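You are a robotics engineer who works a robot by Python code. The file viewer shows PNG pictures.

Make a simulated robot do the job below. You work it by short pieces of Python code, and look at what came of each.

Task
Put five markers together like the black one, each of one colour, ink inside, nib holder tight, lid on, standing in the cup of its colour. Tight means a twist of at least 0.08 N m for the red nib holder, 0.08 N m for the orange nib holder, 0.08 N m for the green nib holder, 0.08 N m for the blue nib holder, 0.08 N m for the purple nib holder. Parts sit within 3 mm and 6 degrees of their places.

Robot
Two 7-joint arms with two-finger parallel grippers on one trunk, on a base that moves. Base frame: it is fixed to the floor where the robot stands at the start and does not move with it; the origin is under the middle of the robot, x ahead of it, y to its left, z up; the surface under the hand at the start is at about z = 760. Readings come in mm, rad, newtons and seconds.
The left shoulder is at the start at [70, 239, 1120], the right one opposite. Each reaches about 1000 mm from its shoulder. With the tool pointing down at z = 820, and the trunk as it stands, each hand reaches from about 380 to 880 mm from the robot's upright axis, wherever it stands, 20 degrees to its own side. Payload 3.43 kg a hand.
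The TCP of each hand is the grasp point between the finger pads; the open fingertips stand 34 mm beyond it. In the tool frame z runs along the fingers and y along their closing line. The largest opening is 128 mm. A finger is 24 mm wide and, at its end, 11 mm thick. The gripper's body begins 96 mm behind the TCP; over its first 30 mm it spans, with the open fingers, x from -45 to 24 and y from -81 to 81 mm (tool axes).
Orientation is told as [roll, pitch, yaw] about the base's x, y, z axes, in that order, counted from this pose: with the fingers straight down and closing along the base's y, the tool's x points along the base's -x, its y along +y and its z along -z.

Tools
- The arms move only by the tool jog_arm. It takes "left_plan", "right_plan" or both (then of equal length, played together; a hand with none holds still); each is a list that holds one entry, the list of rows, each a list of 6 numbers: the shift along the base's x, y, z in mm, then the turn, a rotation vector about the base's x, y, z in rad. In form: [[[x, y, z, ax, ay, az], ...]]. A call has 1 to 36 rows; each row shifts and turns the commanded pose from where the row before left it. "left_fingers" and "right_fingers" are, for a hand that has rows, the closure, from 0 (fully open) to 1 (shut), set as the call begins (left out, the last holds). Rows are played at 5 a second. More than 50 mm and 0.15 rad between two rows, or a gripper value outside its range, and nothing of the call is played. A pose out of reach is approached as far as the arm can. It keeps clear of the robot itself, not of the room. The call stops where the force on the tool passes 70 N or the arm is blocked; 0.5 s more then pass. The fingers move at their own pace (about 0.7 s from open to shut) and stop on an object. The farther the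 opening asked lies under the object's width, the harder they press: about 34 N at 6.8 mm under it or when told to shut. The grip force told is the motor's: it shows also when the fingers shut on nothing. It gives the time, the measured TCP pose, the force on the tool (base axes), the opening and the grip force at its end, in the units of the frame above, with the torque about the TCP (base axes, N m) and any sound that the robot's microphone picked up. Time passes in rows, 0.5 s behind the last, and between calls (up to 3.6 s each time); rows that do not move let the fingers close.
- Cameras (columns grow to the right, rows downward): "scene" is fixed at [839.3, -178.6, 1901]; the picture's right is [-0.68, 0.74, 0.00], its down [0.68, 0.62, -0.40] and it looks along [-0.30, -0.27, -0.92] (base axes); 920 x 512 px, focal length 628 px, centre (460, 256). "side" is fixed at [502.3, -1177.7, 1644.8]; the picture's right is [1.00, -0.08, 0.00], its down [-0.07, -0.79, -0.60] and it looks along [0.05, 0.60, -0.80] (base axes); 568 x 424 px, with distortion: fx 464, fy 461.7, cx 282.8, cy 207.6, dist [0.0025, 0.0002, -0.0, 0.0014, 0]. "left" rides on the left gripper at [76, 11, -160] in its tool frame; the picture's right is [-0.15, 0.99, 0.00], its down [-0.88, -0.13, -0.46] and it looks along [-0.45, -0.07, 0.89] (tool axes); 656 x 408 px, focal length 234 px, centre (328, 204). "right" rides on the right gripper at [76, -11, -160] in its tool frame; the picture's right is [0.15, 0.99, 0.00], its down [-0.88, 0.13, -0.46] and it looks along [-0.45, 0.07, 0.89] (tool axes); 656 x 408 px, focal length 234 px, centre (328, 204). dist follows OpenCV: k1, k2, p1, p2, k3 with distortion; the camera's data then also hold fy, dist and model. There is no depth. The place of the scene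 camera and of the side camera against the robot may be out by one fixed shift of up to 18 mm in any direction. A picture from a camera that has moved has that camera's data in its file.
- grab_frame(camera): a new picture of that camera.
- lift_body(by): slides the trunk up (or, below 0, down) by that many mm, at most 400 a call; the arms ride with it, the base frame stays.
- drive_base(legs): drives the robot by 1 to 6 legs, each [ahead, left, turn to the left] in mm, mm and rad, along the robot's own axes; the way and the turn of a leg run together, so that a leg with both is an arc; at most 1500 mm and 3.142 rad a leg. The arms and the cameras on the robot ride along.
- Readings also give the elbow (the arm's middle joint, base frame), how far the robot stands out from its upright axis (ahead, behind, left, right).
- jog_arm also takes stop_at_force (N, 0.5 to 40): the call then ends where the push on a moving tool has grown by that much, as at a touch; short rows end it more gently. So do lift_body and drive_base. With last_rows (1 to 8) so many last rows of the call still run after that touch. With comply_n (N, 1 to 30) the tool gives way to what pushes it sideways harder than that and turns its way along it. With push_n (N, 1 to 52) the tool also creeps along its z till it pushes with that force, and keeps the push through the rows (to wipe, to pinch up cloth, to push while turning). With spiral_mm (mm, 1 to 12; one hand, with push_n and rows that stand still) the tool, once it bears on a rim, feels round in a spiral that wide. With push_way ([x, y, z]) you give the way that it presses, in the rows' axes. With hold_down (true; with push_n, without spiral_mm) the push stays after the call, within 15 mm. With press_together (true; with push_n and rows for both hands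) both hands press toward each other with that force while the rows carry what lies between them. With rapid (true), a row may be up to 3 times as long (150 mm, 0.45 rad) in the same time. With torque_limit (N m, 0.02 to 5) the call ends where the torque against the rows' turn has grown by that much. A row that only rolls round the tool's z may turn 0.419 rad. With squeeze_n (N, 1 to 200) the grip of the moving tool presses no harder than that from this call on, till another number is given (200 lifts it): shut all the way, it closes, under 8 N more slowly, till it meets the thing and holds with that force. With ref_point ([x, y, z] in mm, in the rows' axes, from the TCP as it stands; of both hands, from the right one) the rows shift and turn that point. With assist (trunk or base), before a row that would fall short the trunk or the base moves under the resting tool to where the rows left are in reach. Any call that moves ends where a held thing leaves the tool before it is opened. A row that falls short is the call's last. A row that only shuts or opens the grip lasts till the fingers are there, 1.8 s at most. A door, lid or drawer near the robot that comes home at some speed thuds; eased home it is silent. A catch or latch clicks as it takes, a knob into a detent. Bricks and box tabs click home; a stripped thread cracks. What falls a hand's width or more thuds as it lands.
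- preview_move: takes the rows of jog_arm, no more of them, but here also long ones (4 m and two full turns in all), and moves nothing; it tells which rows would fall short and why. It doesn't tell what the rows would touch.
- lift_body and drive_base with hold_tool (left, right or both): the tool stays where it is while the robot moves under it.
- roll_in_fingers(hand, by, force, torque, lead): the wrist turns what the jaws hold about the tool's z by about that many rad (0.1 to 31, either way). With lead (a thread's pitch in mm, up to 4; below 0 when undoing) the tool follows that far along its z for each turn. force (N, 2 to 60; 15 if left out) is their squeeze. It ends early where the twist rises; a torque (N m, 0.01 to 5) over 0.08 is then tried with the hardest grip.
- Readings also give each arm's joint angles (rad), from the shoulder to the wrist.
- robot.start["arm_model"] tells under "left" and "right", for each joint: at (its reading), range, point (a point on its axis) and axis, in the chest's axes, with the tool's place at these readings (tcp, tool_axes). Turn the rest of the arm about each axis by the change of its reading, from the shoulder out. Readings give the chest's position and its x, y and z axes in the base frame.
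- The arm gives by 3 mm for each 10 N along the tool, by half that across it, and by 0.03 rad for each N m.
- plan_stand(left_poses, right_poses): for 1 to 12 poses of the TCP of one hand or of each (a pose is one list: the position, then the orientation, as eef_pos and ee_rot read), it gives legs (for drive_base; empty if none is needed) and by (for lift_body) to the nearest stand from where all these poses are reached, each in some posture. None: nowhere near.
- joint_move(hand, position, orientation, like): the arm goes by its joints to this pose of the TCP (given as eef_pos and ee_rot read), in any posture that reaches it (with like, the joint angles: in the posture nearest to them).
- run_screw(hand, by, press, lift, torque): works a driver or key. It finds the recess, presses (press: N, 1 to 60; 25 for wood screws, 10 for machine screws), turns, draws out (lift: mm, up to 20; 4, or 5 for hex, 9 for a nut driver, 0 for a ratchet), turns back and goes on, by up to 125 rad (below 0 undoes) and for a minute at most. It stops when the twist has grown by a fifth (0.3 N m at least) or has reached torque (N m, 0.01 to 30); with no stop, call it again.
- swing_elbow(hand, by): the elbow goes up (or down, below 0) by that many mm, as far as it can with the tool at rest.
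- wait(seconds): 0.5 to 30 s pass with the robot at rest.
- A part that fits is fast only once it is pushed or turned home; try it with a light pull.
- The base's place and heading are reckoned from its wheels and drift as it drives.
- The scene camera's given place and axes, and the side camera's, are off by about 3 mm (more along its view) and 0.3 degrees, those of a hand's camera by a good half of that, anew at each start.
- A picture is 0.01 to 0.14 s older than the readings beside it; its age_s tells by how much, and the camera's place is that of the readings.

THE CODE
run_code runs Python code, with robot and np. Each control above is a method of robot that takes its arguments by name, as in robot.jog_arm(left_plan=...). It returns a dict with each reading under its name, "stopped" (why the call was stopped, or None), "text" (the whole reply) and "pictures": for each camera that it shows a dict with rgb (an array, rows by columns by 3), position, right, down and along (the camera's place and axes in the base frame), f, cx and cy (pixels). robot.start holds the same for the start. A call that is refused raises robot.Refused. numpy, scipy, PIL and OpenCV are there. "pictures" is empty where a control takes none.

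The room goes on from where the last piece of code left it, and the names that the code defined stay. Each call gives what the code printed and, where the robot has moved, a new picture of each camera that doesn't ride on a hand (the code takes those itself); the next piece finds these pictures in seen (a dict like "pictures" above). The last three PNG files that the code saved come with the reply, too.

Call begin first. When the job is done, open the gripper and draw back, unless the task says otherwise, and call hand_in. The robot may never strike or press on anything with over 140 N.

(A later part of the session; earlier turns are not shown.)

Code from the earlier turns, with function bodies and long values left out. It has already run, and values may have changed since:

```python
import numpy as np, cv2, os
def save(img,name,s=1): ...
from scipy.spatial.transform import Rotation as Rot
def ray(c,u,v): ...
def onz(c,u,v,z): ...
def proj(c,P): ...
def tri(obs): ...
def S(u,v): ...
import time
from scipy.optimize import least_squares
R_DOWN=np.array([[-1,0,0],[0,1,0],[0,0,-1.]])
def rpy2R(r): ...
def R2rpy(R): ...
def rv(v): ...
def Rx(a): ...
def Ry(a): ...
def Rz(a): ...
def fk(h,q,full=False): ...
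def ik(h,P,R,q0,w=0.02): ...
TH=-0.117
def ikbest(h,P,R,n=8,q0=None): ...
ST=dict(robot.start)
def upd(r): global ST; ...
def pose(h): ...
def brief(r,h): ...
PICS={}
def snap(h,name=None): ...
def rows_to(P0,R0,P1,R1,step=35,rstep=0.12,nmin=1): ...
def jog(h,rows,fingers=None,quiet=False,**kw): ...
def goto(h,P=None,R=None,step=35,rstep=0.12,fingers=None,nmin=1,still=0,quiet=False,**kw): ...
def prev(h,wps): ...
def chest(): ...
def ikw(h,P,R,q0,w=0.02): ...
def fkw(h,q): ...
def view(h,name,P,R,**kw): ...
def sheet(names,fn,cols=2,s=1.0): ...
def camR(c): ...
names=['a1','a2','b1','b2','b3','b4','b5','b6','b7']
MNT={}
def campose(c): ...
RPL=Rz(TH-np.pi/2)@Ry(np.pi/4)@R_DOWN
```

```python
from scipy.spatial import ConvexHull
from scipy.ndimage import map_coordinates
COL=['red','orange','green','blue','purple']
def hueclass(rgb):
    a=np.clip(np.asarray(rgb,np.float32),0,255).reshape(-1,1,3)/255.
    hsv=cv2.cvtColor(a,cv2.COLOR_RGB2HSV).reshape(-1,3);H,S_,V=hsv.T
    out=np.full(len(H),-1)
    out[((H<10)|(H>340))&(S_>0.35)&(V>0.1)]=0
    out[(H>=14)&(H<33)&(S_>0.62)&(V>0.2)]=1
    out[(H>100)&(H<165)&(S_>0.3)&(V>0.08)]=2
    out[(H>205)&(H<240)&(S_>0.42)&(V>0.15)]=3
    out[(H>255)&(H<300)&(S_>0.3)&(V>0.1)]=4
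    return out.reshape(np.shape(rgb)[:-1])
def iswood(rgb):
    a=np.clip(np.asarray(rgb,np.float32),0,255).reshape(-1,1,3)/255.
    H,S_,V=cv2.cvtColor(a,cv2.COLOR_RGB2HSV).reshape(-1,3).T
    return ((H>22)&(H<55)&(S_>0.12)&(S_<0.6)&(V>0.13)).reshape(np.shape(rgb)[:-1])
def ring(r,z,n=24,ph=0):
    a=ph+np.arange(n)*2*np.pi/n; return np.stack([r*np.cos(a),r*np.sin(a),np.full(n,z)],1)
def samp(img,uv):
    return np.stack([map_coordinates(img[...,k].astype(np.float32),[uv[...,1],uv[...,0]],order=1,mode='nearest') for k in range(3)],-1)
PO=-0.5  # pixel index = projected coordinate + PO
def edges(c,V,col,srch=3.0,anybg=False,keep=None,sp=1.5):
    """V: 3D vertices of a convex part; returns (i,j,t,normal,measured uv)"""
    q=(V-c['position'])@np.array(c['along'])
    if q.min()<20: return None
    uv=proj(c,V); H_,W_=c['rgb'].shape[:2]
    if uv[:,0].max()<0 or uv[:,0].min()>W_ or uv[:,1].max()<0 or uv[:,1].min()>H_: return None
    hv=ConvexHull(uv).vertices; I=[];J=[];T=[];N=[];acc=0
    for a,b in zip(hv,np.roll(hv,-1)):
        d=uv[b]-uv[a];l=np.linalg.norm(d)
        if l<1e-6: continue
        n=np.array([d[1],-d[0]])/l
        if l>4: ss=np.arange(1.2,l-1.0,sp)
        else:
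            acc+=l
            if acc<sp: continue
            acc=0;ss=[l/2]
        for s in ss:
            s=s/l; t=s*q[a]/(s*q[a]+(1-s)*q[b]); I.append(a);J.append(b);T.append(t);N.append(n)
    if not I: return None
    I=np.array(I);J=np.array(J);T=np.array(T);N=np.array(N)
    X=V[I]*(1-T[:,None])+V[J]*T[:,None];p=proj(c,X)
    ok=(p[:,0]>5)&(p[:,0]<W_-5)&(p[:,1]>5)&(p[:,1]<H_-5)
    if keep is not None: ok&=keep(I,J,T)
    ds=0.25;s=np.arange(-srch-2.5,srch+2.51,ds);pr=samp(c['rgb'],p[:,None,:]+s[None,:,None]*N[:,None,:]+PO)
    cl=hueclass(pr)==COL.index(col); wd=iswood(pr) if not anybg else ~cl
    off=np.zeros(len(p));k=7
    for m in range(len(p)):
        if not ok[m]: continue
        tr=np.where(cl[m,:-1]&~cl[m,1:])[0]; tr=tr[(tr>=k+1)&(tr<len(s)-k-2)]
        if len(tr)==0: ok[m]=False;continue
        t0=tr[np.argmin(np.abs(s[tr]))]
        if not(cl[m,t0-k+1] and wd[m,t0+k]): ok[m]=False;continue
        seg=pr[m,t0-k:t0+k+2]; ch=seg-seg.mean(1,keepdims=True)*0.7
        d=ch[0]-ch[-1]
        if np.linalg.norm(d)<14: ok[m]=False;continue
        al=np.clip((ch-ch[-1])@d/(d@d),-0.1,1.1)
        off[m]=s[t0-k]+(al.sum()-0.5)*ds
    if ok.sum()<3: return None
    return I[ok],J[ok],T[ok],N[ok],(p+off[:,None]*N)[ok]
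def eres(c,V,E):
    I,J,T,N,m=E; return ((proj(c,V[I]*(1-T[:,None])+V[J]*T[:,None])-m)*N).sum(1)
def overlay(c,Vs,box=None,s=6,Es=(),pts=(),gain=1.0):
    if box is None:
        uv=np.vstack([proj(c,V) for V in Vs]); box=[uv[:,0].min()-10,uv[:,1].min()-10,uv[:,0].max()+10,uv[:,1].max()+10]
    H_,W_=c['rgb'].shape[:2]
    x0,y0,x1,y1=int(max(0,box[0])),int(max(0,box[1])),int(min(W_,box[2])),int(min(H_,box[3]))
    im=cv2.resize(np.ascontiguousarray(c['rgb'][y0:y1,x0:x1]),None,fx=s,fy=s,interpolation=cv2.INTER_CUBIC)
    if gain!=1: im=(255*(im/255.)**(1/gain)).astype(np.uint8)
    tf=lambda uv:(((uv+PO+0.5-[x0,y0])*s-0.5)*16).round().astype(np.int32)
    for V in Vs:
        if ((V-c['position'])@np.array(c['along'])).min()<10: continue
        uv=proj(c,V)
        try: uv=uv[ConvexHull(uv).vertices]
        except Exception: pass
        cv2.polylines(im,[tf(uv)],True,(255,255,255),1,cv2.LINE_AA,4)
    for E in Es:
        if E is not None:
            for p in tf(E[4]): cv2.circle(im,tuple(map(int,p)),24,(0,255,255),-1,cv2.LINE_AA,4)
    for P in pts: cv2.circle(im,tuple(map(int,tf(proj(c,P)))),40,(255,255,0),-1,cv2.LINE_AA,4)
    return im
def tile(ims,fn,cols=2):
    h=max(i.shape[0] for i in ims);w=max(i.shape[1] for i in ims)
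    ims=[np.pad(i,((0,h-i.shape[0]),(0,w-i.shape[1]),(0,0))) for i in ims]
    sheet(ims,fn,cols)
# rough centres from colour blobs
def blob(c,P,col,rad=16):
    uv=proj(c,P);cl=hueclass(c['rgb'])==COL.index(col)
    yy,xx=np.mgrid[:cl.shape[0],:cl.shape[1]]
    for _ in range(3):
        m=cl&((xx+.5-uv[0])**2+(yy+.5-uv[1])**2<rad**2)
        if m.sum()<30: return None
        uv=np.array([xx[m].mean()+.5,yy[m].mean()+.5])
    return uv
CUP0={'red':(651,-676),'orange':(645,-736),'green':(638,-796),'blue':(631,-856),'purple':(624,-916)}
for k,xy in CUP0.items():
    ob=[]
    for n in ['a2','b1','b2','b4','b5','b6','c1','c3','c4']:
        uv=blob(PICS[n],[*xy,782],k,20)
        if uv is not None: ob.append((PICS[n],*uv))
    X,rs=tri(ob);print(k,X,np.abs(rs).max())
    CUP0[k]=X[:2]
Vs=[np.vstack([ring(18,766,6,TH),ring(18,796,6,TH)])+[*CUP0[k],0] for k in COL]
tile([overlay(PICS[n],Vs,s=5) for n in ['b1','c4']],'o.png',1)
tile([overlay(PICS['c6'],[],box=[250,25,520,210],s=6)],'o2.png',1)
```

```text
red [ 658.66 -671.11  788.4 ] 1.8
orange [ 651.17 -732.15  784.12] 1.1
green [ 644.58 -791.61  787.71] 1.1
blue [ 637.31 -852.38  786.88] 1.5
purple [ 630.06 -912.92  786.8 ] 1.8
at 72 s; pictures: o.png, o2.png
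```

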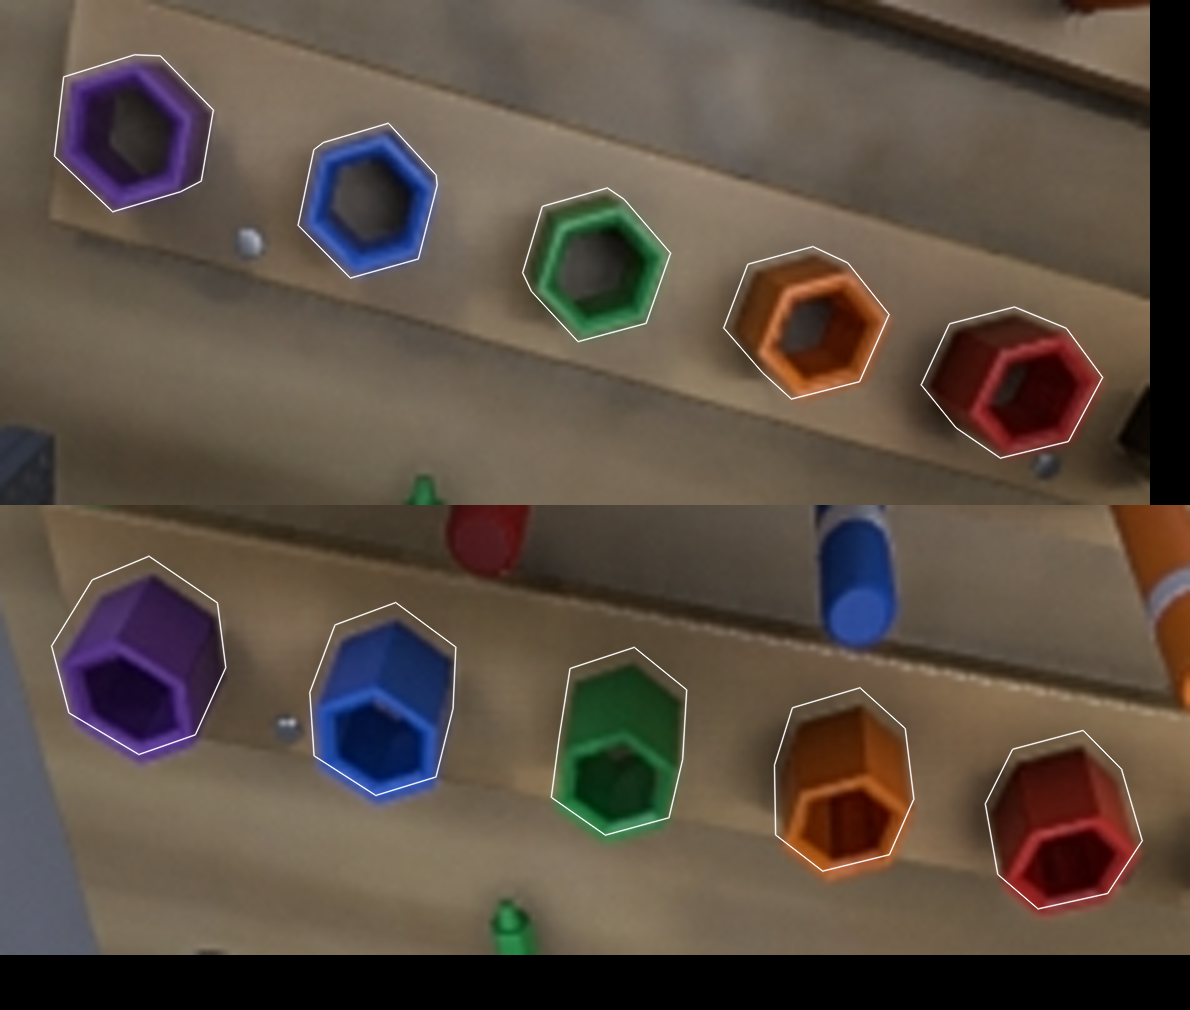

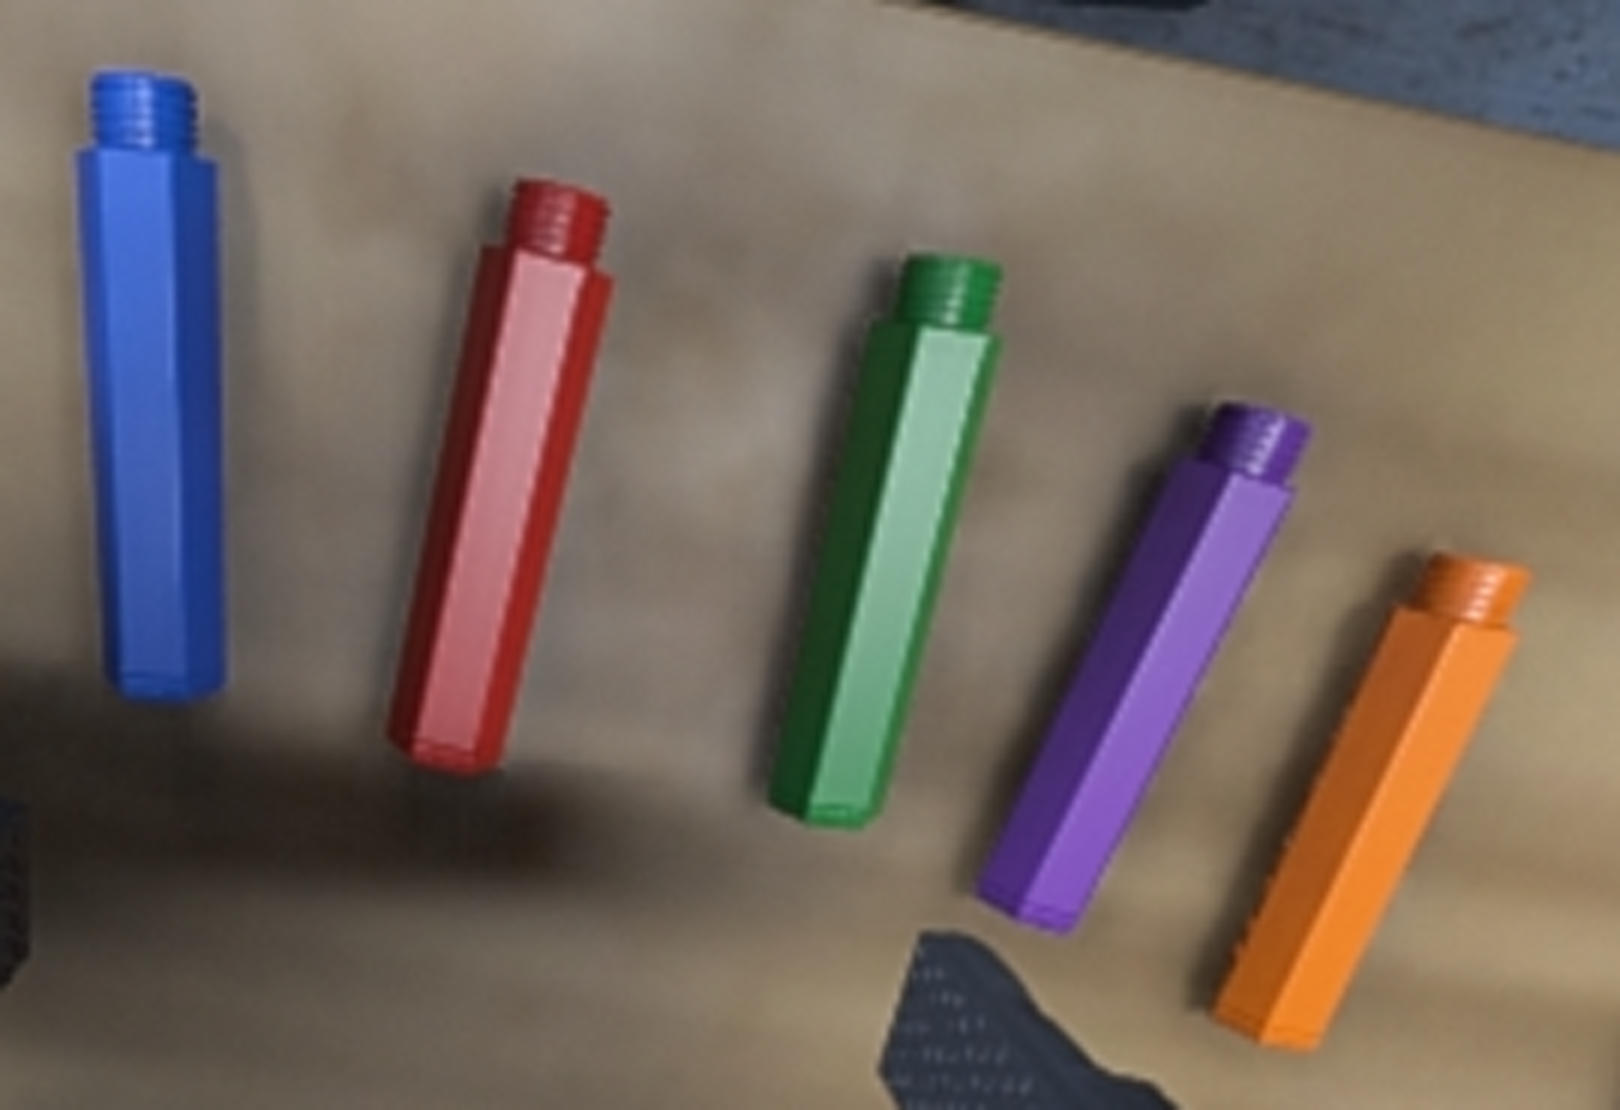

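```python
from scipy.sparse import lil_matrix
def mkcam(c,dm=np.zeros(6),dv=np.zeros(6),mnt=None):
    """camera with mount correction dm (tool axes) and per-view correction dv (base axes)"""
    P,R=c['P0'],c['R0']; o,M=(mnt or MNT[c['hand']])
    R=rv(dv[3:])@R;P=P+dv[:3]
    C=R@rv(dm[3:])@M
    d=dict(c);d.update(position=P+R@(o+dm[:3]),right=C[:,0],down=C[:,1],along=C[:,2],P=P,Rt=R);return d
def prep(c):
    if 'P0' in c: return c
    P,R=campose(c); c['P0']=(P+c['tcp'])/2; c['R0']=Rot.from_matrix([R,c['R']]).mean().as_matrix(); return c
for c in PICS.values(): prep(c)
G={'zt':760.,'cupR':16.5,'cupz0':770.,'cupz1':802.,'cupyaw':TH,'inkr':6.,'inkz':873.,'rackz':785.,'barR':12.5,'barL':92.,'neckr':9.,'neckL':12.,'lidr':12.,'lidh':42.}
for k in COL: G['cupx'+k],G['cupy'+k]=CUP0[k]
INK0={'green':(545,-872),'red':(552,-812),'blue':(559,-752),'orange':(566,-692),'purple':(573,-632)}
for k,xy in INK0.items():
    ob=[]
    for n in ['a2','b2','b3','b5','b6','c1','c4']:
        uv=blob(PICS[n],[*xy,840],k,22)
        if uv is not None: ob.append((PICS[n],*uv))
    X,rs=tri(ob);print('ink',k,X,np.abs(rs).max())
    G['inkx'+k],G['inky'+k]=X[:2];G['inka'+k]=0.;G['inkb'+k]=0.
c=PICS['c6']
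for k,(a,b) in {'blue':((147,152),(165,690)),'red':((548,258),(445,760)),'green':((940,328),(825,815)),'purple':((1232,472),(1027,915)),'orange':((1455,618),(1270,1035))}.items():
    A=onz(c,250+a[0]/6,25+a[1]/6,771);B=onz(c,250+b[0]/6,25+b[1]/6,771)
    m=(A+B)/2;G['barx'+k],G['bary'+k]=m[:2];G['bara'+k]=np.arctan2(*(B-A)[1::-1]);print(k,m,np.linalg.norm(B-A),G['bara'+k])
LID0={'green':(843,-918),'red':(563,-566),'orange':(590,-493),'purple':(484,-404)}
for k,xy in LID0.items(): G['lidx'+k],G['lidy'+k]=xy
def barframe(g,k):
    """origin at the middle of the hex part, z toward the neck, x through the corners"""
    a=g['bara'+k];z=-np.array([np.cos(a),np.sin(a),0]);x=np.array([-np.sin(a),np.cos(a),0]);y=np.cross(z,x)
    return np.array([g['barx'+k],g['bary'+k],g['zt']+g['barR']*0.866]),np.stack([x,y,z],1)
def hexV(g): return np.vstack([ring(g['barR']-1.3,-g['barL']/2,6),ring(g['barR'],-g['barL']/2+3,6),ring(g['barR'],g['barL']/2,6)])
def neckV(g): return np.vstack([ring(g['neckr'],g['barL']/2),ring(g['neckr'],g['barL']/2+g['neckL'])])
def model(g,o):
    t,k=o
    if t=='cup': return np.vstack([ring(g['cupR'],g['cupz0'],6,g['cupyaw']),ring(g['cupR'],g['cupz1'],6,g['cupyaw'])])+[g['cupx'+k],g['cupy'+k],0]
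    if t=='ink':
        V=np.vstack([ring(g['inkr'],g['rackz']),ring(g['inkr'],g['inkz'])]);V[:,0]+=g['inka'+k]*(V[:,2]-850);V[:,1]+=g['inkb'+k]*(V[:,2]-850)
        return V+[g['inkx'+k],g['inky'+k],0]
    if t=='bar': P,R=barframe(g,k);return hexV(g)@R.T+P
    if t=='neck': P,R=barframe(g,k);return neckV(g)@R.T+P
    if t=='lid': return np.vstack([ring(g['lidr'],g['zt']),ring(g['lidr'],g['zt']+g['lidh'])])+[g['lidx'+k],g['lidy'+k],0]
OBJ=[(t,k) for t in('cup','ink','bar','neck') for k in COL]+[('lid',k) for k in LID0]
DM={'right':np.zeros(6),'left':np.zeros(6)};DV={}
def cam(n): 
    c=prep(PICS[n]);return mkcam(c,DM[c['hand']],DV.get(n,np.zeros(6)))
def bundle(views,objs,free,srch=3,fitmount=True,sv=(0.6,0.0015),verbose=True,anybg=False):
    Es={}
    for n in views:
        c=cam(n)
        for o in objs:
            E=edges(c,model(G,o),o[1],srch,anybg=anybg)
            if E is not None: Es.setdefault(n,[]).append((o,E))
    views=[n for n in views if n in Es];hands=sorted({PICS[n]['hand'] for n in views}) if fitmount else []
    nf=len(free);nm=6*len(hands)
    x0=np.r_[[G[k] for k in free],*[DM[h] for h in hands],*[DV.get(n,np.zeros(6)) for n in views]]
    sg=np.r_[[sv[0]]*3,[sv[1]]*3]
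    def f(x):
        g=dict(G);g.update(zip(free,x[:nf]));dm=dict(DM);dm.update({h:x[nf+6*i:nf+6*i+6] for i,h in enumerate(hands)})
        Vs={o:model(g,o) for o in objs};out=[]
        for i,n in enumerate(views):
            dv=x[nf+nm+6*i:nf+nm+6*i+6];c=mkcam(PICS[n],dm[PICS[n]['hand']],dv)
            r=np.concatenate([eres(c,Vs[o],E) for o,E in Es[n]])
            out+= [np.sign(r)*np.sqrt(np.log1p((r/0.5)**2))*0.7,dv/sg]
        out+=[dm[h]/np.r_[[3]*3,[.006]*3] for h in hands]+[(x[:nf]-x0[:nf])*0.02]
        return np.concatenate(out)
    s=least_squares(f,x0,x_scale='jac',max_nfev=12,method='lm' if False else 'trf')
    x=s.x;G.update(zip(free,x[:nf]))
    for i,h in enumerate(hands): DM[h]=x[nf+6*i:nf+6*i+6]
    for i,n in enumerate(views): DV[n]=x[nf+nm+6*i:nf+nm+6*i+6]
    r=np.concatenate([eres(cam(n),model(G,o),E) for n in views for o,E in Es[n]])
    if verbose: print('edges',len(r),'median abs',np.median(np.abs(r)).round(3))
    return Es
VW=list(PICS)
t0=time.time()
for sr in (4,3,2): Es=bundle(VW,OBJ,list(G),sr)
print(time.time()-t0)
print({k:round(float(v),3) for k,v in G.items()});print(DM['right'][:3],DM['right'][3:]*1000)
for n in VW: print(n,DV[n][:3],DV[n][3:]*1000)
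tile([overlay(cam(n),[model(G,o) for o,E in Es[n]],s=3,box=[150,0,620,260]) for n in ['b1','c4']],'o.png',1)
tile([overlay(cam(n),[model(G,o) for o,E in Es[n]],s=3,box=[100,0,570,260]) for n in ['c6','c2']],'o2.png',1)
```

```text
ink green [ 544.63 -869.92  841.62] 5.9
ink red [ 550.93 -811.61  841.76] 2.2
ink blue [ 557.37 -751.9   844.86] 2.0
ink orange [ 564.78 -692.48  841.16] 4.2
ink purple [ 573.48 -628.73  833.16] 8.7
blue [ 381.26 -849.12  771.  ] 85.62458883997881 -0.014603545628739934
red [ 392.34 -789.59  771.  ] 85.80887758072794 -0.15787538437063894
green [ 399.35 -718.55  771.  ] 85.11311637495652 -0.06313655017136587
purple [ 418.5  -668.33  771.  ] 85.62239390275215 -0.19804902323392393
orange [ 441.76 -615.29  771.  ] 86.02495463595032 -0.08802034699337086
edges 8529 median abs 0.155
edges 8261 median abs 0.137
edges 8346 median abs 0.137
122.02854442596436
{'zt': 759.965, 'cupR': 16.186, 'cupz0': 769.95, 'cupz1': 800.287, 'cupyaw': -0.106, 'inkr': 5.613, 'inkz': 866.053, 'rackz': 789.526, 'barR': 11.269, 'barL': 92.138, 'neckr': 7.708, 'neckL': 2.119, 'lidr': 10.506, 'lidh': 36.349, 'cupxred': 657.762, 'cupyred': -672.675, 'cupxorange': 650.518, 'cupyorange': -732.742, 'cupxgreen': 643.7, 'cupygreen': -792.286, 'cupxblue': 636.962, 'cupyblue': -851.92, 'cupxpurple': 629.813, 'cupypurple': -911.586, 'inkxgreen': 543.74, 'inkygreen': -871.023, 'inkagreen': -0.001, 'inkbgreen': -0.001, 'inkxred': 550.717, 'inkyred': -811.448, 'inkared': -0.003, 'inkbred': 0.003, 'inkxblue': 557.506, 'inkyblue': -751.927, 'inkablue': -0.005, 'inkbblue': 0.002, 'inkxorange': 564.833, 'inkyorange': -692.356, 'inkaorange': -0.0, 'inkborange': 0.0, 'inkxpurple': 571.75, 'inkypurple': -632.902, 'inkapurple': -0.001, 'inkbpurple': 0.001, 'barxblue': 386.39, 'baryblue': -849.613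, 'barablue': -0.003, 'barxred': 387.199, 'baryred': -789.09, 'barared': -0.168, 'barxgreen': 394.489, 'barygreen': -718.689, 'baragreen': -0.065, 'barxpurple': 413.583, 'barypurple': -667.409, 'barapurple': -0.223, 'barxorange': 435.951, 'baryorange': -616.191, 'baraorange': -0.12, 'lidxgreen': 839.936, 'lidygreen': -921.168, 'lidxred': 562.305, 'lidyred': -567.833, 'lidxorange': 589.361, 'lidyorange': -495.296, 'lidxpurple': 483.952, 'lidypurple': -406.743}
[-0.27 -0.51  1.38] [0.94 1.79 0.11]
a1 [ 0.46 -0.63 -0.18] [-0.68  0.18 -0.2 ]
a2 [ 0.31 -0.4   0.4 ] [ 0.04 -0.04 -0.03]
b1 [-0.36  0.23 -0.05] [0.09 0.49 0.42]
b2 [ 0.17 -0.16  0.37] [0.04 0.65 1.11]
b3 [ 0.15  0.11 -0.05] [ 0.04 -0.29 -0.  ]
b4 [-0.35  0.38  0.18] [1.13 0.89 1.25]
b5 [ 0.8  -0.05  0.06] [-0.2   0.96 -1.42]
b6 [-0.01  0.38  0.12] [ 0.2   0.46 -0.24]
b7 [-0.84  0.28  0.03] [-0.03  0.85 -0.95]
c1 [ 0.18  0.46 -0.04] [ 0.52  0.15 -0.87]
c2 [-0.2   0.02  0.6 ] [-0.69  1.06  0.33]
c3 [ 0.41 -0.31  0.66] [-1.92  0.51  0.45]
c4 [-0.   -0.45 -0.3 ] [-0.77 -1.22 -0.57]
c5 [-0.68  0.15 -0.52] [-2.01 -0.51 -0.49]
c6 [-0.32  0.2  -0.21] [0.77 0.02 0.43]
c7 [-0.15 -0.55 -0.77] [0.81 0.37 0.56]
c8 [ 0.45  0.33 -0.3 ] [ 0.25 -0.07 -0.14]
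at 72 s; pictures: o.png, o2.png
```

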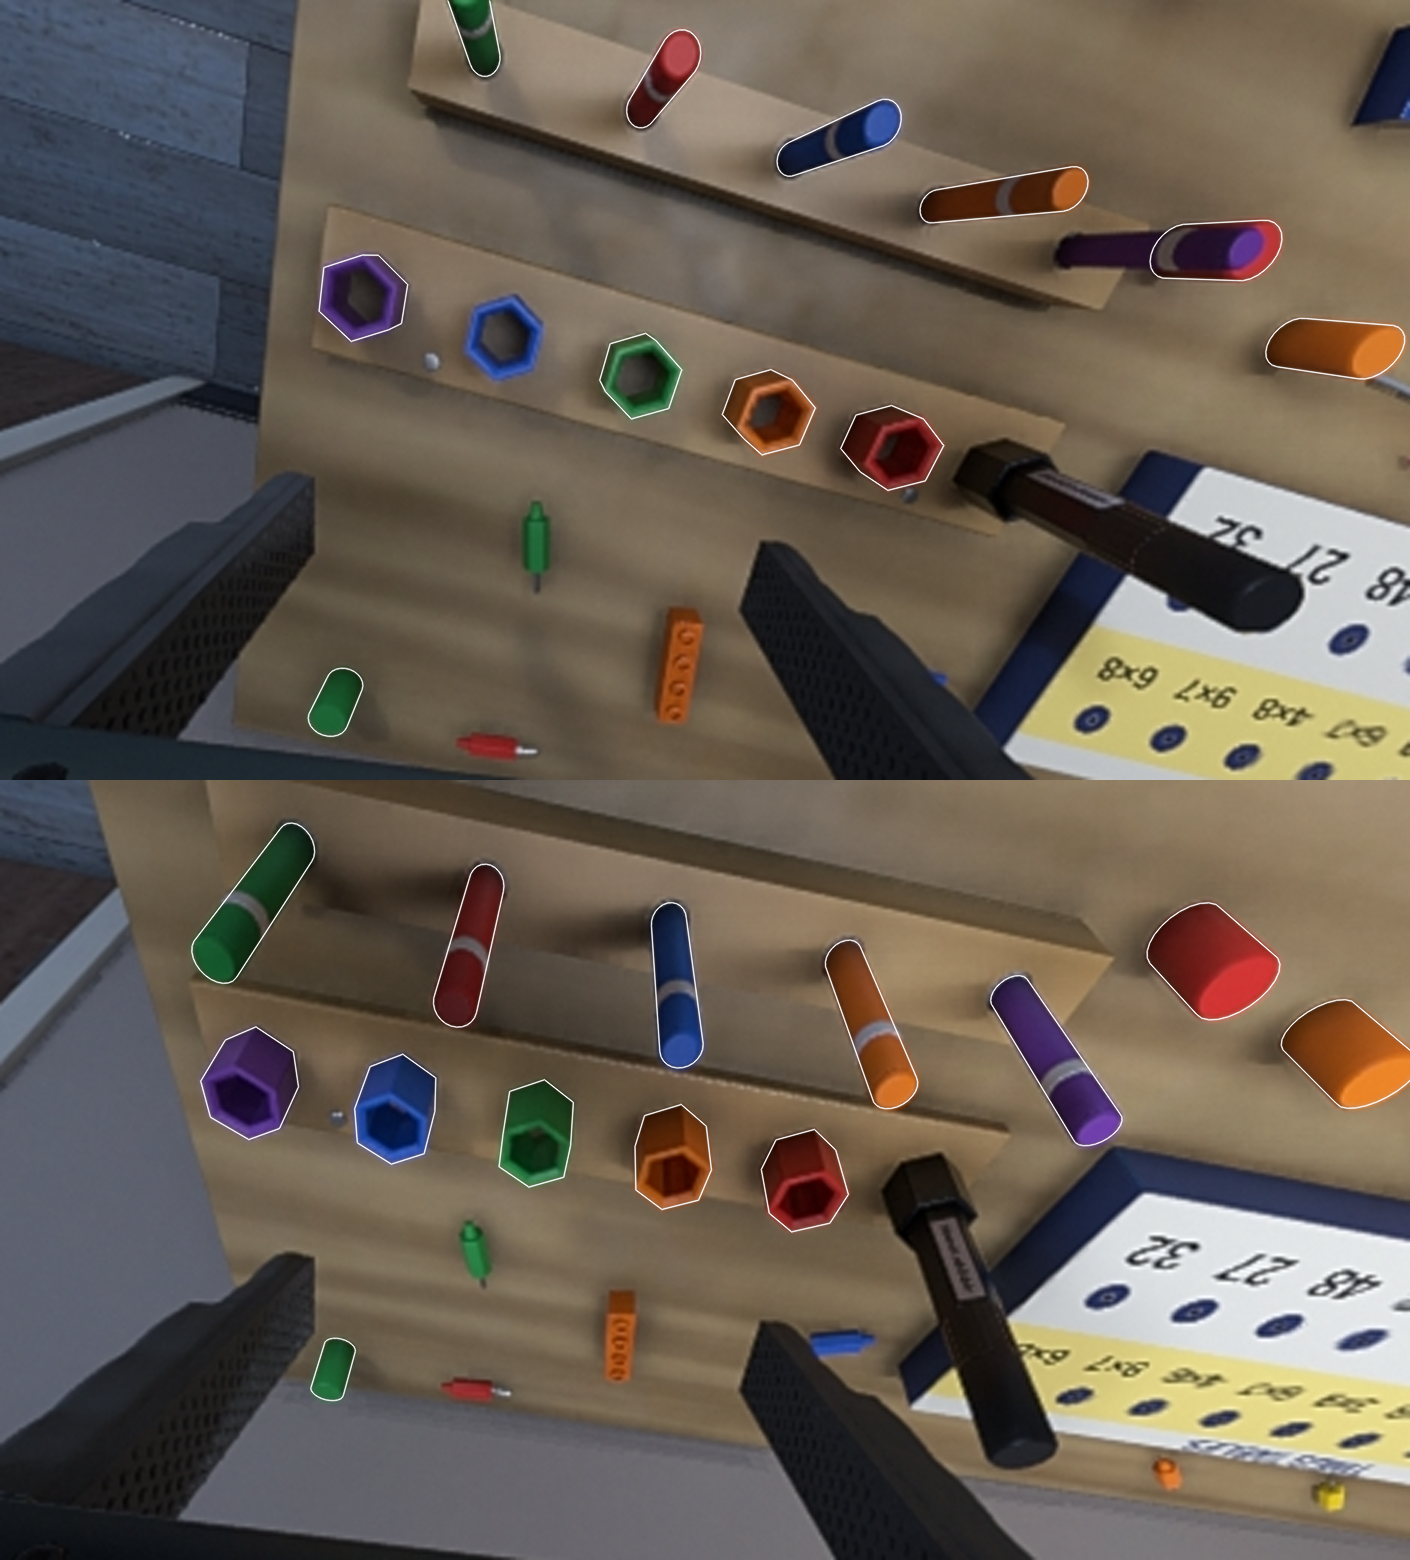

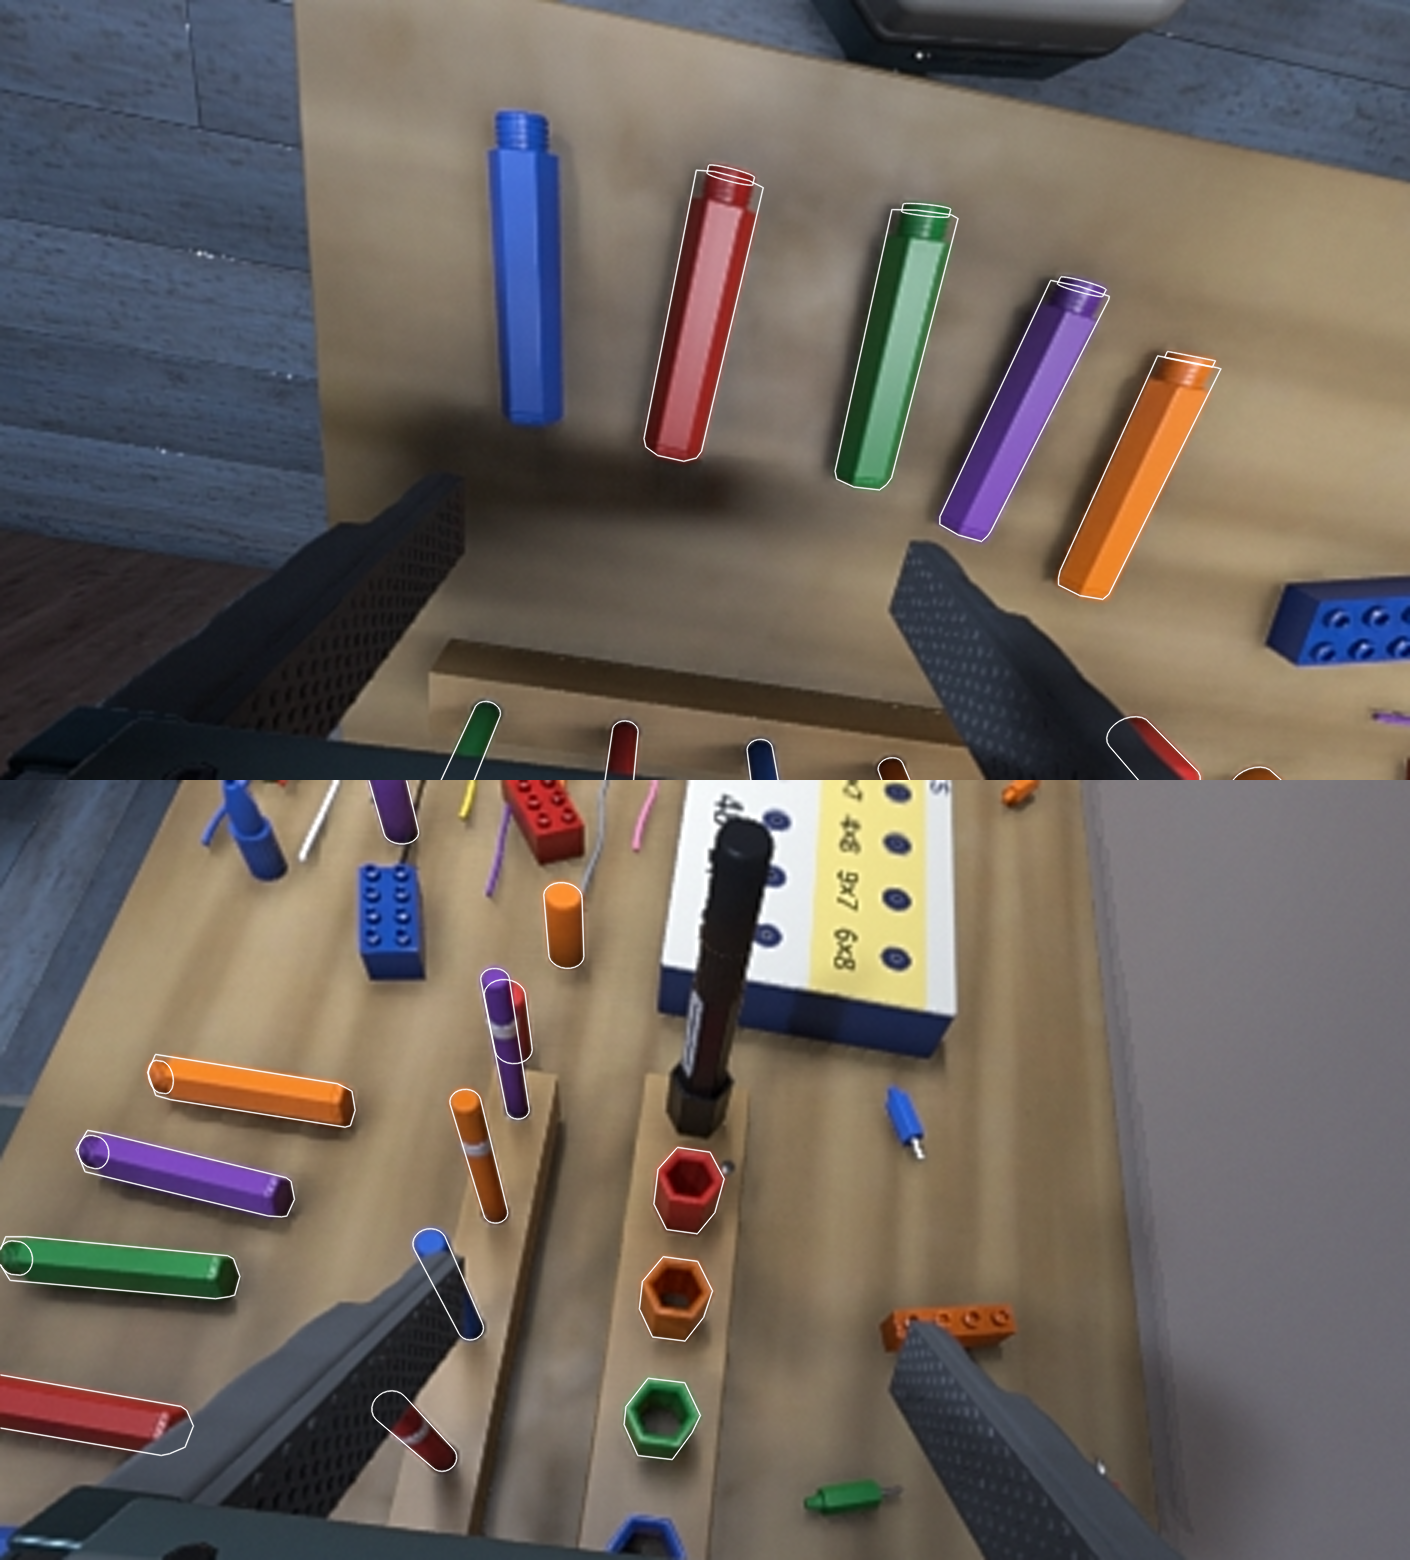

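```python
def edges(c,V,col,srch=3.0,anybg=False,keep=None,sp=1.5):
    q=(V-c['position'])@np.array(c['along'])
    if q.min()<20: return None
    uv=proj(c,V); H_,W_=c['rgb'].shape[:2]
    if uv[:,0].max()<0 or uv[:,0].min()>W_ or uv[:,1].max()<0 or uv[:,1].min()>H_: return None
    hv=ConvexHull(uv).vertices; I=[];J=[];T=[];N=[];acc=0
    for a,b in zip(hv,np.roll(hv,-1)):
        d=uv[b]-uv[a];l=np.linalg.norm(d)
        if l<1e-6: continue
        n=np.array([d[1],-d[0]])/l
        if l>4: ss=np.arange(1.2,l-1.0,sp)
        else:
            acc+=l
            if acc<sp: continue
            acc=0;ss=[l/2]
        for s in ss:
            s=s/l; t=s*q[a]/(s*q[a]+(1-s)*q[b]); I.append(a);J.append(b);T.append(t);N.append(n)
    if not I: return None
    I=np.array(I);J=np.array(J);T=np.array(T);N=np.array(N)
    X=V[I]*(1-T[:,None])+V[J]*T[:,None];p=proj(c,X)
    ok=(p[:,0]>5)&(p[:,0]<W_-5)&(p[:,1]>5)&(p[:,1]<H_-5)
    if keep is not None: ok&=keep(I,J,T)
    ds=0.25;s=np.arange(-srch-2.5,srch+4.01,ds);pr=samp(c['rgb'],p[:,None,:]+s[None,:,None]*N[:,None,:]+PO)
    hc=hueclass(pr);cl=hc==COL.index(col); wd=iswood(pr)
    if anybg: wd=~cl
    off=np.zeros(len(p));k=7
    for m in range(len(p)):
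        if not ok[m]: continue
        tr=np.where(cl[m,:-1]&~cl[m,1:])[0]; tr=tr[(tr>=k+1)&(tr<len(s)-15)]
        if len(tr)==0: ok[m]=False;continue
        t0=tr[np.argmin(np.abs(s[tr]))]
        if not(cl[m,t0-k+2] and wd[m,t0+k:t0+13].any()) or cl[m,t0+1:t0+11].any(): ok[m]=False;continue
        for it in range(2):
            seg=pr[m,t0-k:t0+k+2]; ch=seg-seg.mean(1,keepdims=True)*0.8
            d=ch[0]-ch[-1]
            if np.linalg.norm(d)<12: ok[m]=False;break
            al=np.clip((ch-ch[-1])@d/(d@d),-0.1,1.1)
            off[m]=s[t0-k]+(al.sum()-0.5)*ds
            t0=int(np.clip((off[m]-s[0])/ds,k,len(s)-k-2))
        if abs(off[m])>srch: ok[m]=False
    if ok.sum()<3: return None
    return I[ok],J[ok],T[ok],N[ok],(p+off[:,None]*N)[ok]
KEEP={'bar':lambda I,J,T:~((I>=12)&(J>=12)),'neck':lambda I,J,T:~((I<24)&(J<24)),
      'nib':lambda I,J,T:~((I>=24)&(J>=24))}
def bundle(views,objs,free,srch=3,fitmount=True,sv=(0.6,0.0015),verbose=True,anybg=False,nfev=8):
    Es={}
    for n in views:
        c=cam(n)
        for o in objs:
            E=edges(c,model(G,o),o[1],srch,anybg=anybg,keep=KEEP.get(o[0]))
            if E is not None: Es.setdefault(n,[]).append((o,E))
    views=[n for n in views if n in Es];hands=sorted({PICS[n]['hand'] for n in views}) if fitmount else []
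    nf=len(free);nm=6*len(hands)
    x0=np.r_[[G[k] for k in free],*[DM[h] for h in hands],*[DV.get(n,np.zeros(6)) for n in views]]
    sg=np.r_[[sv[0]]*3,[sv[1]]*3]
    def parts(x,only=None,Vs=None):
        g=dict(G);g.update(zip(free,x[:nf]));dm=dict(DM);dm.update({h:x[nf+6*i:nf+6*i+6] for i,h in enumerate(hands)})
        Vs={o:model(g,o) for o in objs};out=[]
        for i,n in enumerate(views):
            dv=x[nf+nm+6*i:nf+nm+6*i+6];c=mkcam(PICS[n],dm[PICS[n]['hand']],dv)
            X=np.vstack([Vs[o][E[0]]*(1-E[2][:,None])+Vs[o][E[1]]*E[2][:,None] for o,E in Es[n]])
            out+=[((proj(c,X)-MM[n])*NN[n]).sum(1),dv/sg]
        out+=[dm[h]/np.r_[[3]*3,[.006]*3] for h in hands]+[(x[:nf]-x0[:nf])*0.02]
        return out
    MM={n:np.vstack([E[4] for o,E in Es[n]]) for n in views};NN={n:np.vstack([E[3] for o,E in Es[n]]) for n in views}
    x=x0.copy();p0=parts(x);ln=np.r_[0,np.cumsum([len(a) for a in p0])];r0=np.concatenate(p0);Jm=np.zeros((len(r0),len(x)));h_=1e-4
    for j in range(nf+nm):
        y=x.copy();y[j]+=h_;Jm[:,j]=(np.concatenate(parts(y))-r0)/h_
    for j in range(6):
        y=x.copy();y[nf+nm+j::6]+=h_;d=(np.concatenate(parts(y))-r0)/h_
        for i in range(len(views)): Jm[ln[2*i]:ln[2*i+2],nf+nm+6*i+j]=d[ln[2*i]:ln[2*i+2]]
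    ise=np.zeros(len(r0),bool)
    for i in range(len(views)): ise[ln[2*i]:ln[2*i+1]]=True
    for it in range(nfev):
        r=np.concatenate(parts(x));w=np.where(ise,1.4/np.sqrt(1+(r/0.5)**2),1.)
        A=Jm*w[:,None];x=x-np.linalg.solve(A.T@A,A.T@(r*w))
    G.update(zip(free,x[:nf]))
    for i,h in enumerate(hands): DM[h]=x[nf+6*i:nf+6*i+6]
    for i,n in enumerate(views): DV[n]=x[nf+nm+6*i:nf+nm+6*i+6]
    r=np.concatenate(parts(x))[ise]
    if verbose: print('edges',len(r),'median abs',np.median(np.abs(r)).round(3))
    return Es
G['barL']=85.;G['neckL']=10.;G['neckr']=8.
for k in COL:
    a=G['bara'+k];G['barx'+k]+=3.5*np.cos(a);G['bary'+k]+=3.5*np.sin(a)
G['barxblue']=380.;G['baryblue']=-849.3
t0=time.time()
for sr in (4,3,2,2): Es=bundle(VW,OBJ,list(G),sr)
print(time.time()-t0)
print({k:round(float(v),3) for k,v in G.items()});print(DM['right'][:3],DM['right'][3:]*1000)
tile([overlay(cam(n),[model(G,o) for o,E in Es[n]],s=3,box=[100,0,570,260]) for n in ['c6','c7']],'o.png',1)
tile([overlay(cam('c7'),[],s=8,box=[490,105,656,205]),overlay(cam('c8'),[],s=8,box=[420,100,586,240])],'o2.png',1)
```

```text
edges 12171 median abs 0.149
edges 12088 median abs 0.145
edges 11979 median abs 0.142
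edges 11984 median abs 0.143
21.866812467575073
{'zt': 760.067, 'cupR': 16.29, 'cupz0': 770.406, 'cupz1': 800.402, 'cupyaw': -0.113, 'inkr': 5.56, 'inkz': 865.981, 'rackz': 789.684, 'barR': 11.242, 'barL': 84.74, 'neckr': 7.708, 'neckL': 9.451, 'lidr': 10.44, 'lidh': 36.277, 'cupxred': 657.735, 'cupyred': -672.716, 'cupxorange': 650.524, 'cupyorange': -732.522, 'cupxgreen': 643.695, 'cupygreen': -792.309, 'cupxblue': 636.721, 'cupyblue': -851.995, 'cupxpurple': 629.64, 'cupypurple': -911.57, 'inkxgreen': 543.744, 'inkygreen': -871.064, 'inkagreen': -0.002, 'inkbgreen': -0.001, 'inkxred': 550.749, 'inkyred': -811.438, 'inkared': -0.004, 'inkbred': 0.004, 'inkxblue': 557.663, 'inkyblue': -751.888, 'inkablue': 0.001, 'inkbblue': 0.002, 'inkxorange': 564.764, 'inkyorange': -692.253, 'inkaorange': -0.001, 'inkborange': -0.001, 'inkxpurple': 571.659, 'inkypurple': -632.8, 'inkapurple': 0.002, 'inkbpurple': 0.005, 'barxblue': 380.176, 'baryblue': -849.172, 'barablue': -0.011, 'barxred': 390.739, 'baryred': -789.777, 'barared': -0.168, 'barxgreen': 398.068, 'barygreen': -719.023, 'baragreen': -0.065, 'barxpurple': 417.089, 'barypurple': -668.308, 'barapurple': -0.223, 'barxorange': 439.569, 'baryorange': -616.635, 'baraorange': -0.119, 'lidxgreen': 839.851, 'lidygreen': -921.136, 'lidxred': 562.223, 'lidyred': -567.728, 'lidxorange': 589.239, 'lidyorange': -495.237, 'lidxpurple': 483.698, 'lidypurple': -406.919}
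[-0.21 -0.53  1.38] [ 1.04  1.64 -0.14]
at 72 s; pictures: o.png
```

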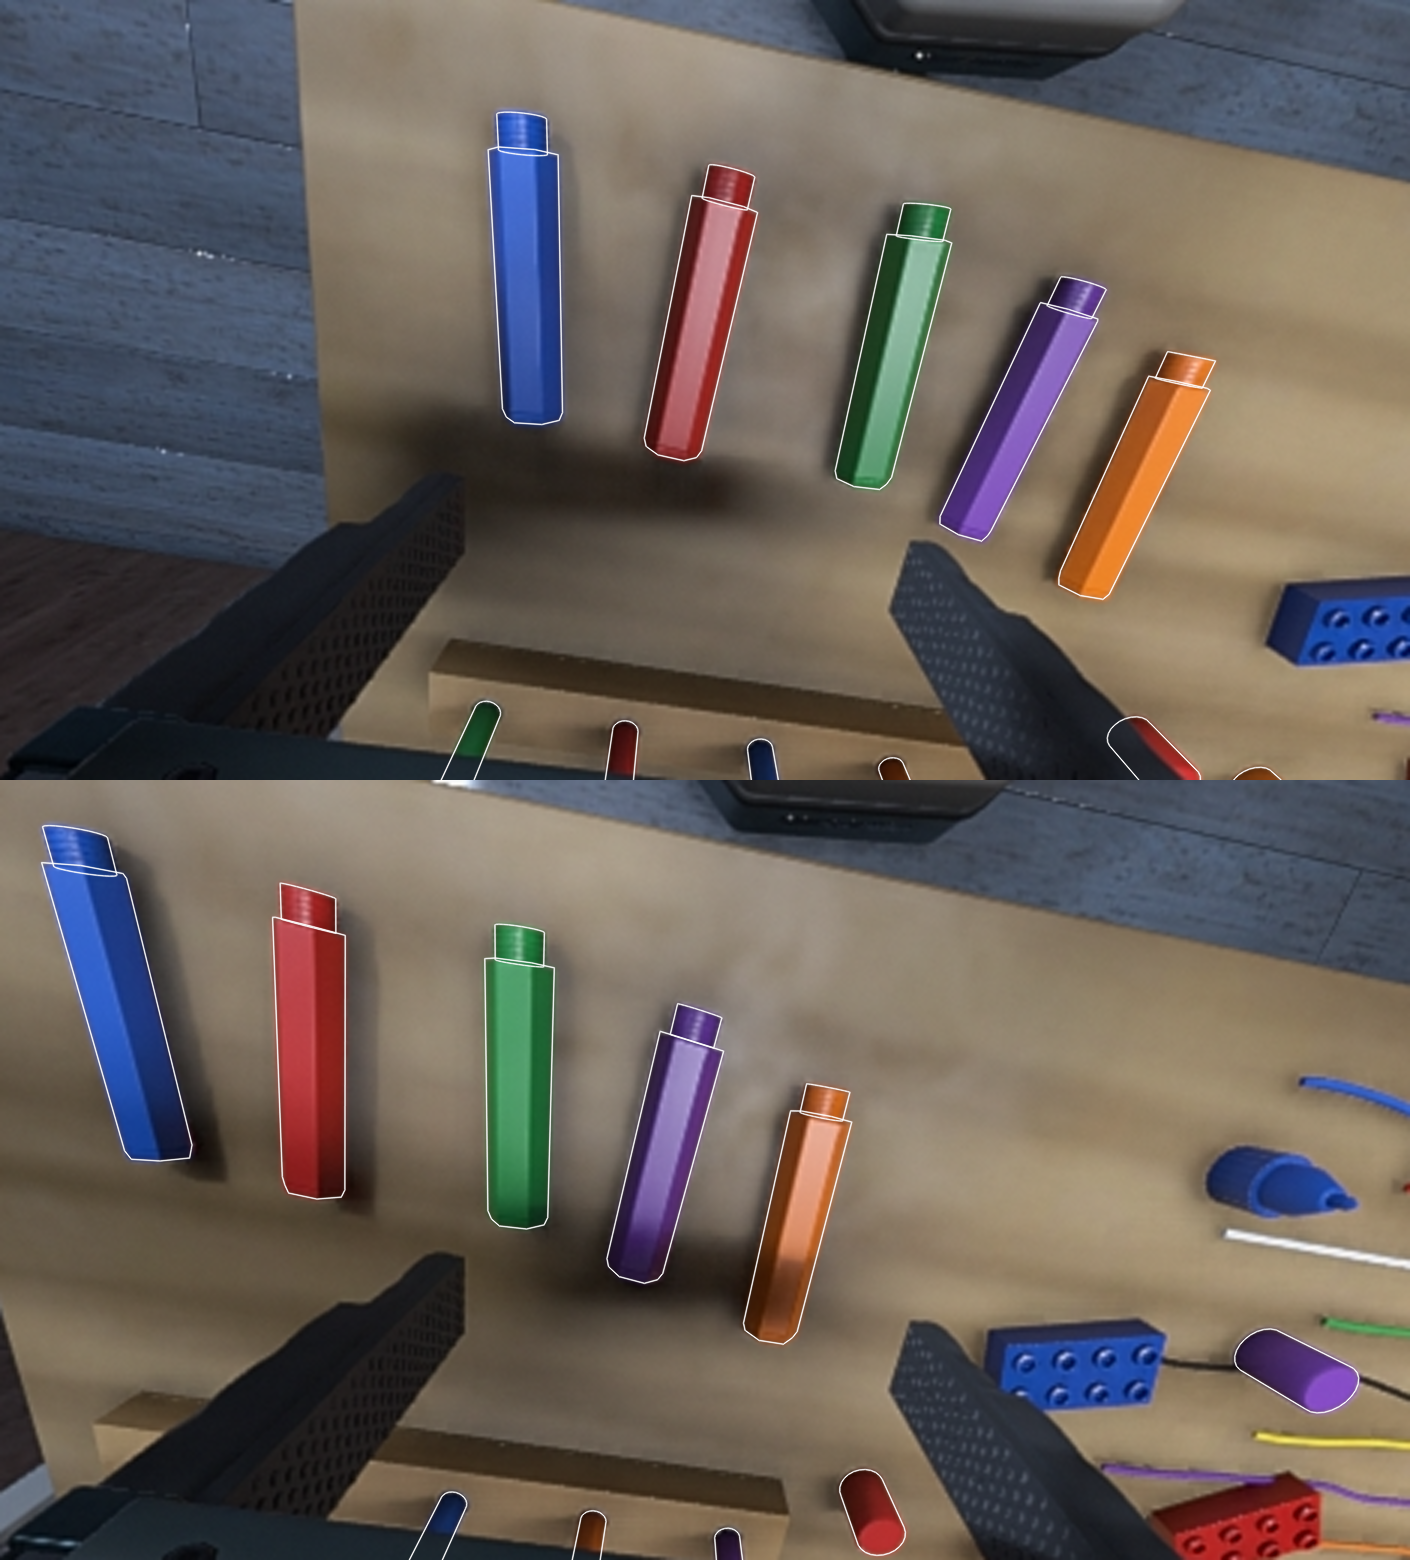

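```python
view('right','d1',(470,-450,880),Rz(0.6)@Ry(-0.5)@R_DOWN)
view('right','d2',(480,-430,850),Rz(0.9)@Ry(-0.6)@R_DOWN)
goto('right',(490,-520,960),Rz(0.2)@Ry(-0.6)@R_DOWN,quiet=True)
view('right','d3',(590,-600,975),Rz(-0.1)@Ry(-0.75)@R_DOWN)
tile([overlay(cam('d1'),[],s=2,box=[0,0,656,300]),overlay(cam('d2'),[],s=2,box=[0,0,656,300])],'o.png',1)
tile([overlay(cam('d3'),[],s=4,box=[200,0,500,280],gain=1.8)],'o2.png',1)
```

```text
d1 [ 0.9 -1.1 -1.2] [ 1.79  0.3  -1.93  2.    1.14 -1.01  1.28]
d2 [-0.6 -1.4 -1.3] [ 1.71  0.34 -1.96  1.97  1.   -0.8   1.02]
d3 [0.9 1.  1.5] [ 1.89  0.46 -1.9   1.93  1.   -1.33  1.71]
at 79 s; pictures: scene, side, o.png, o2.png
```

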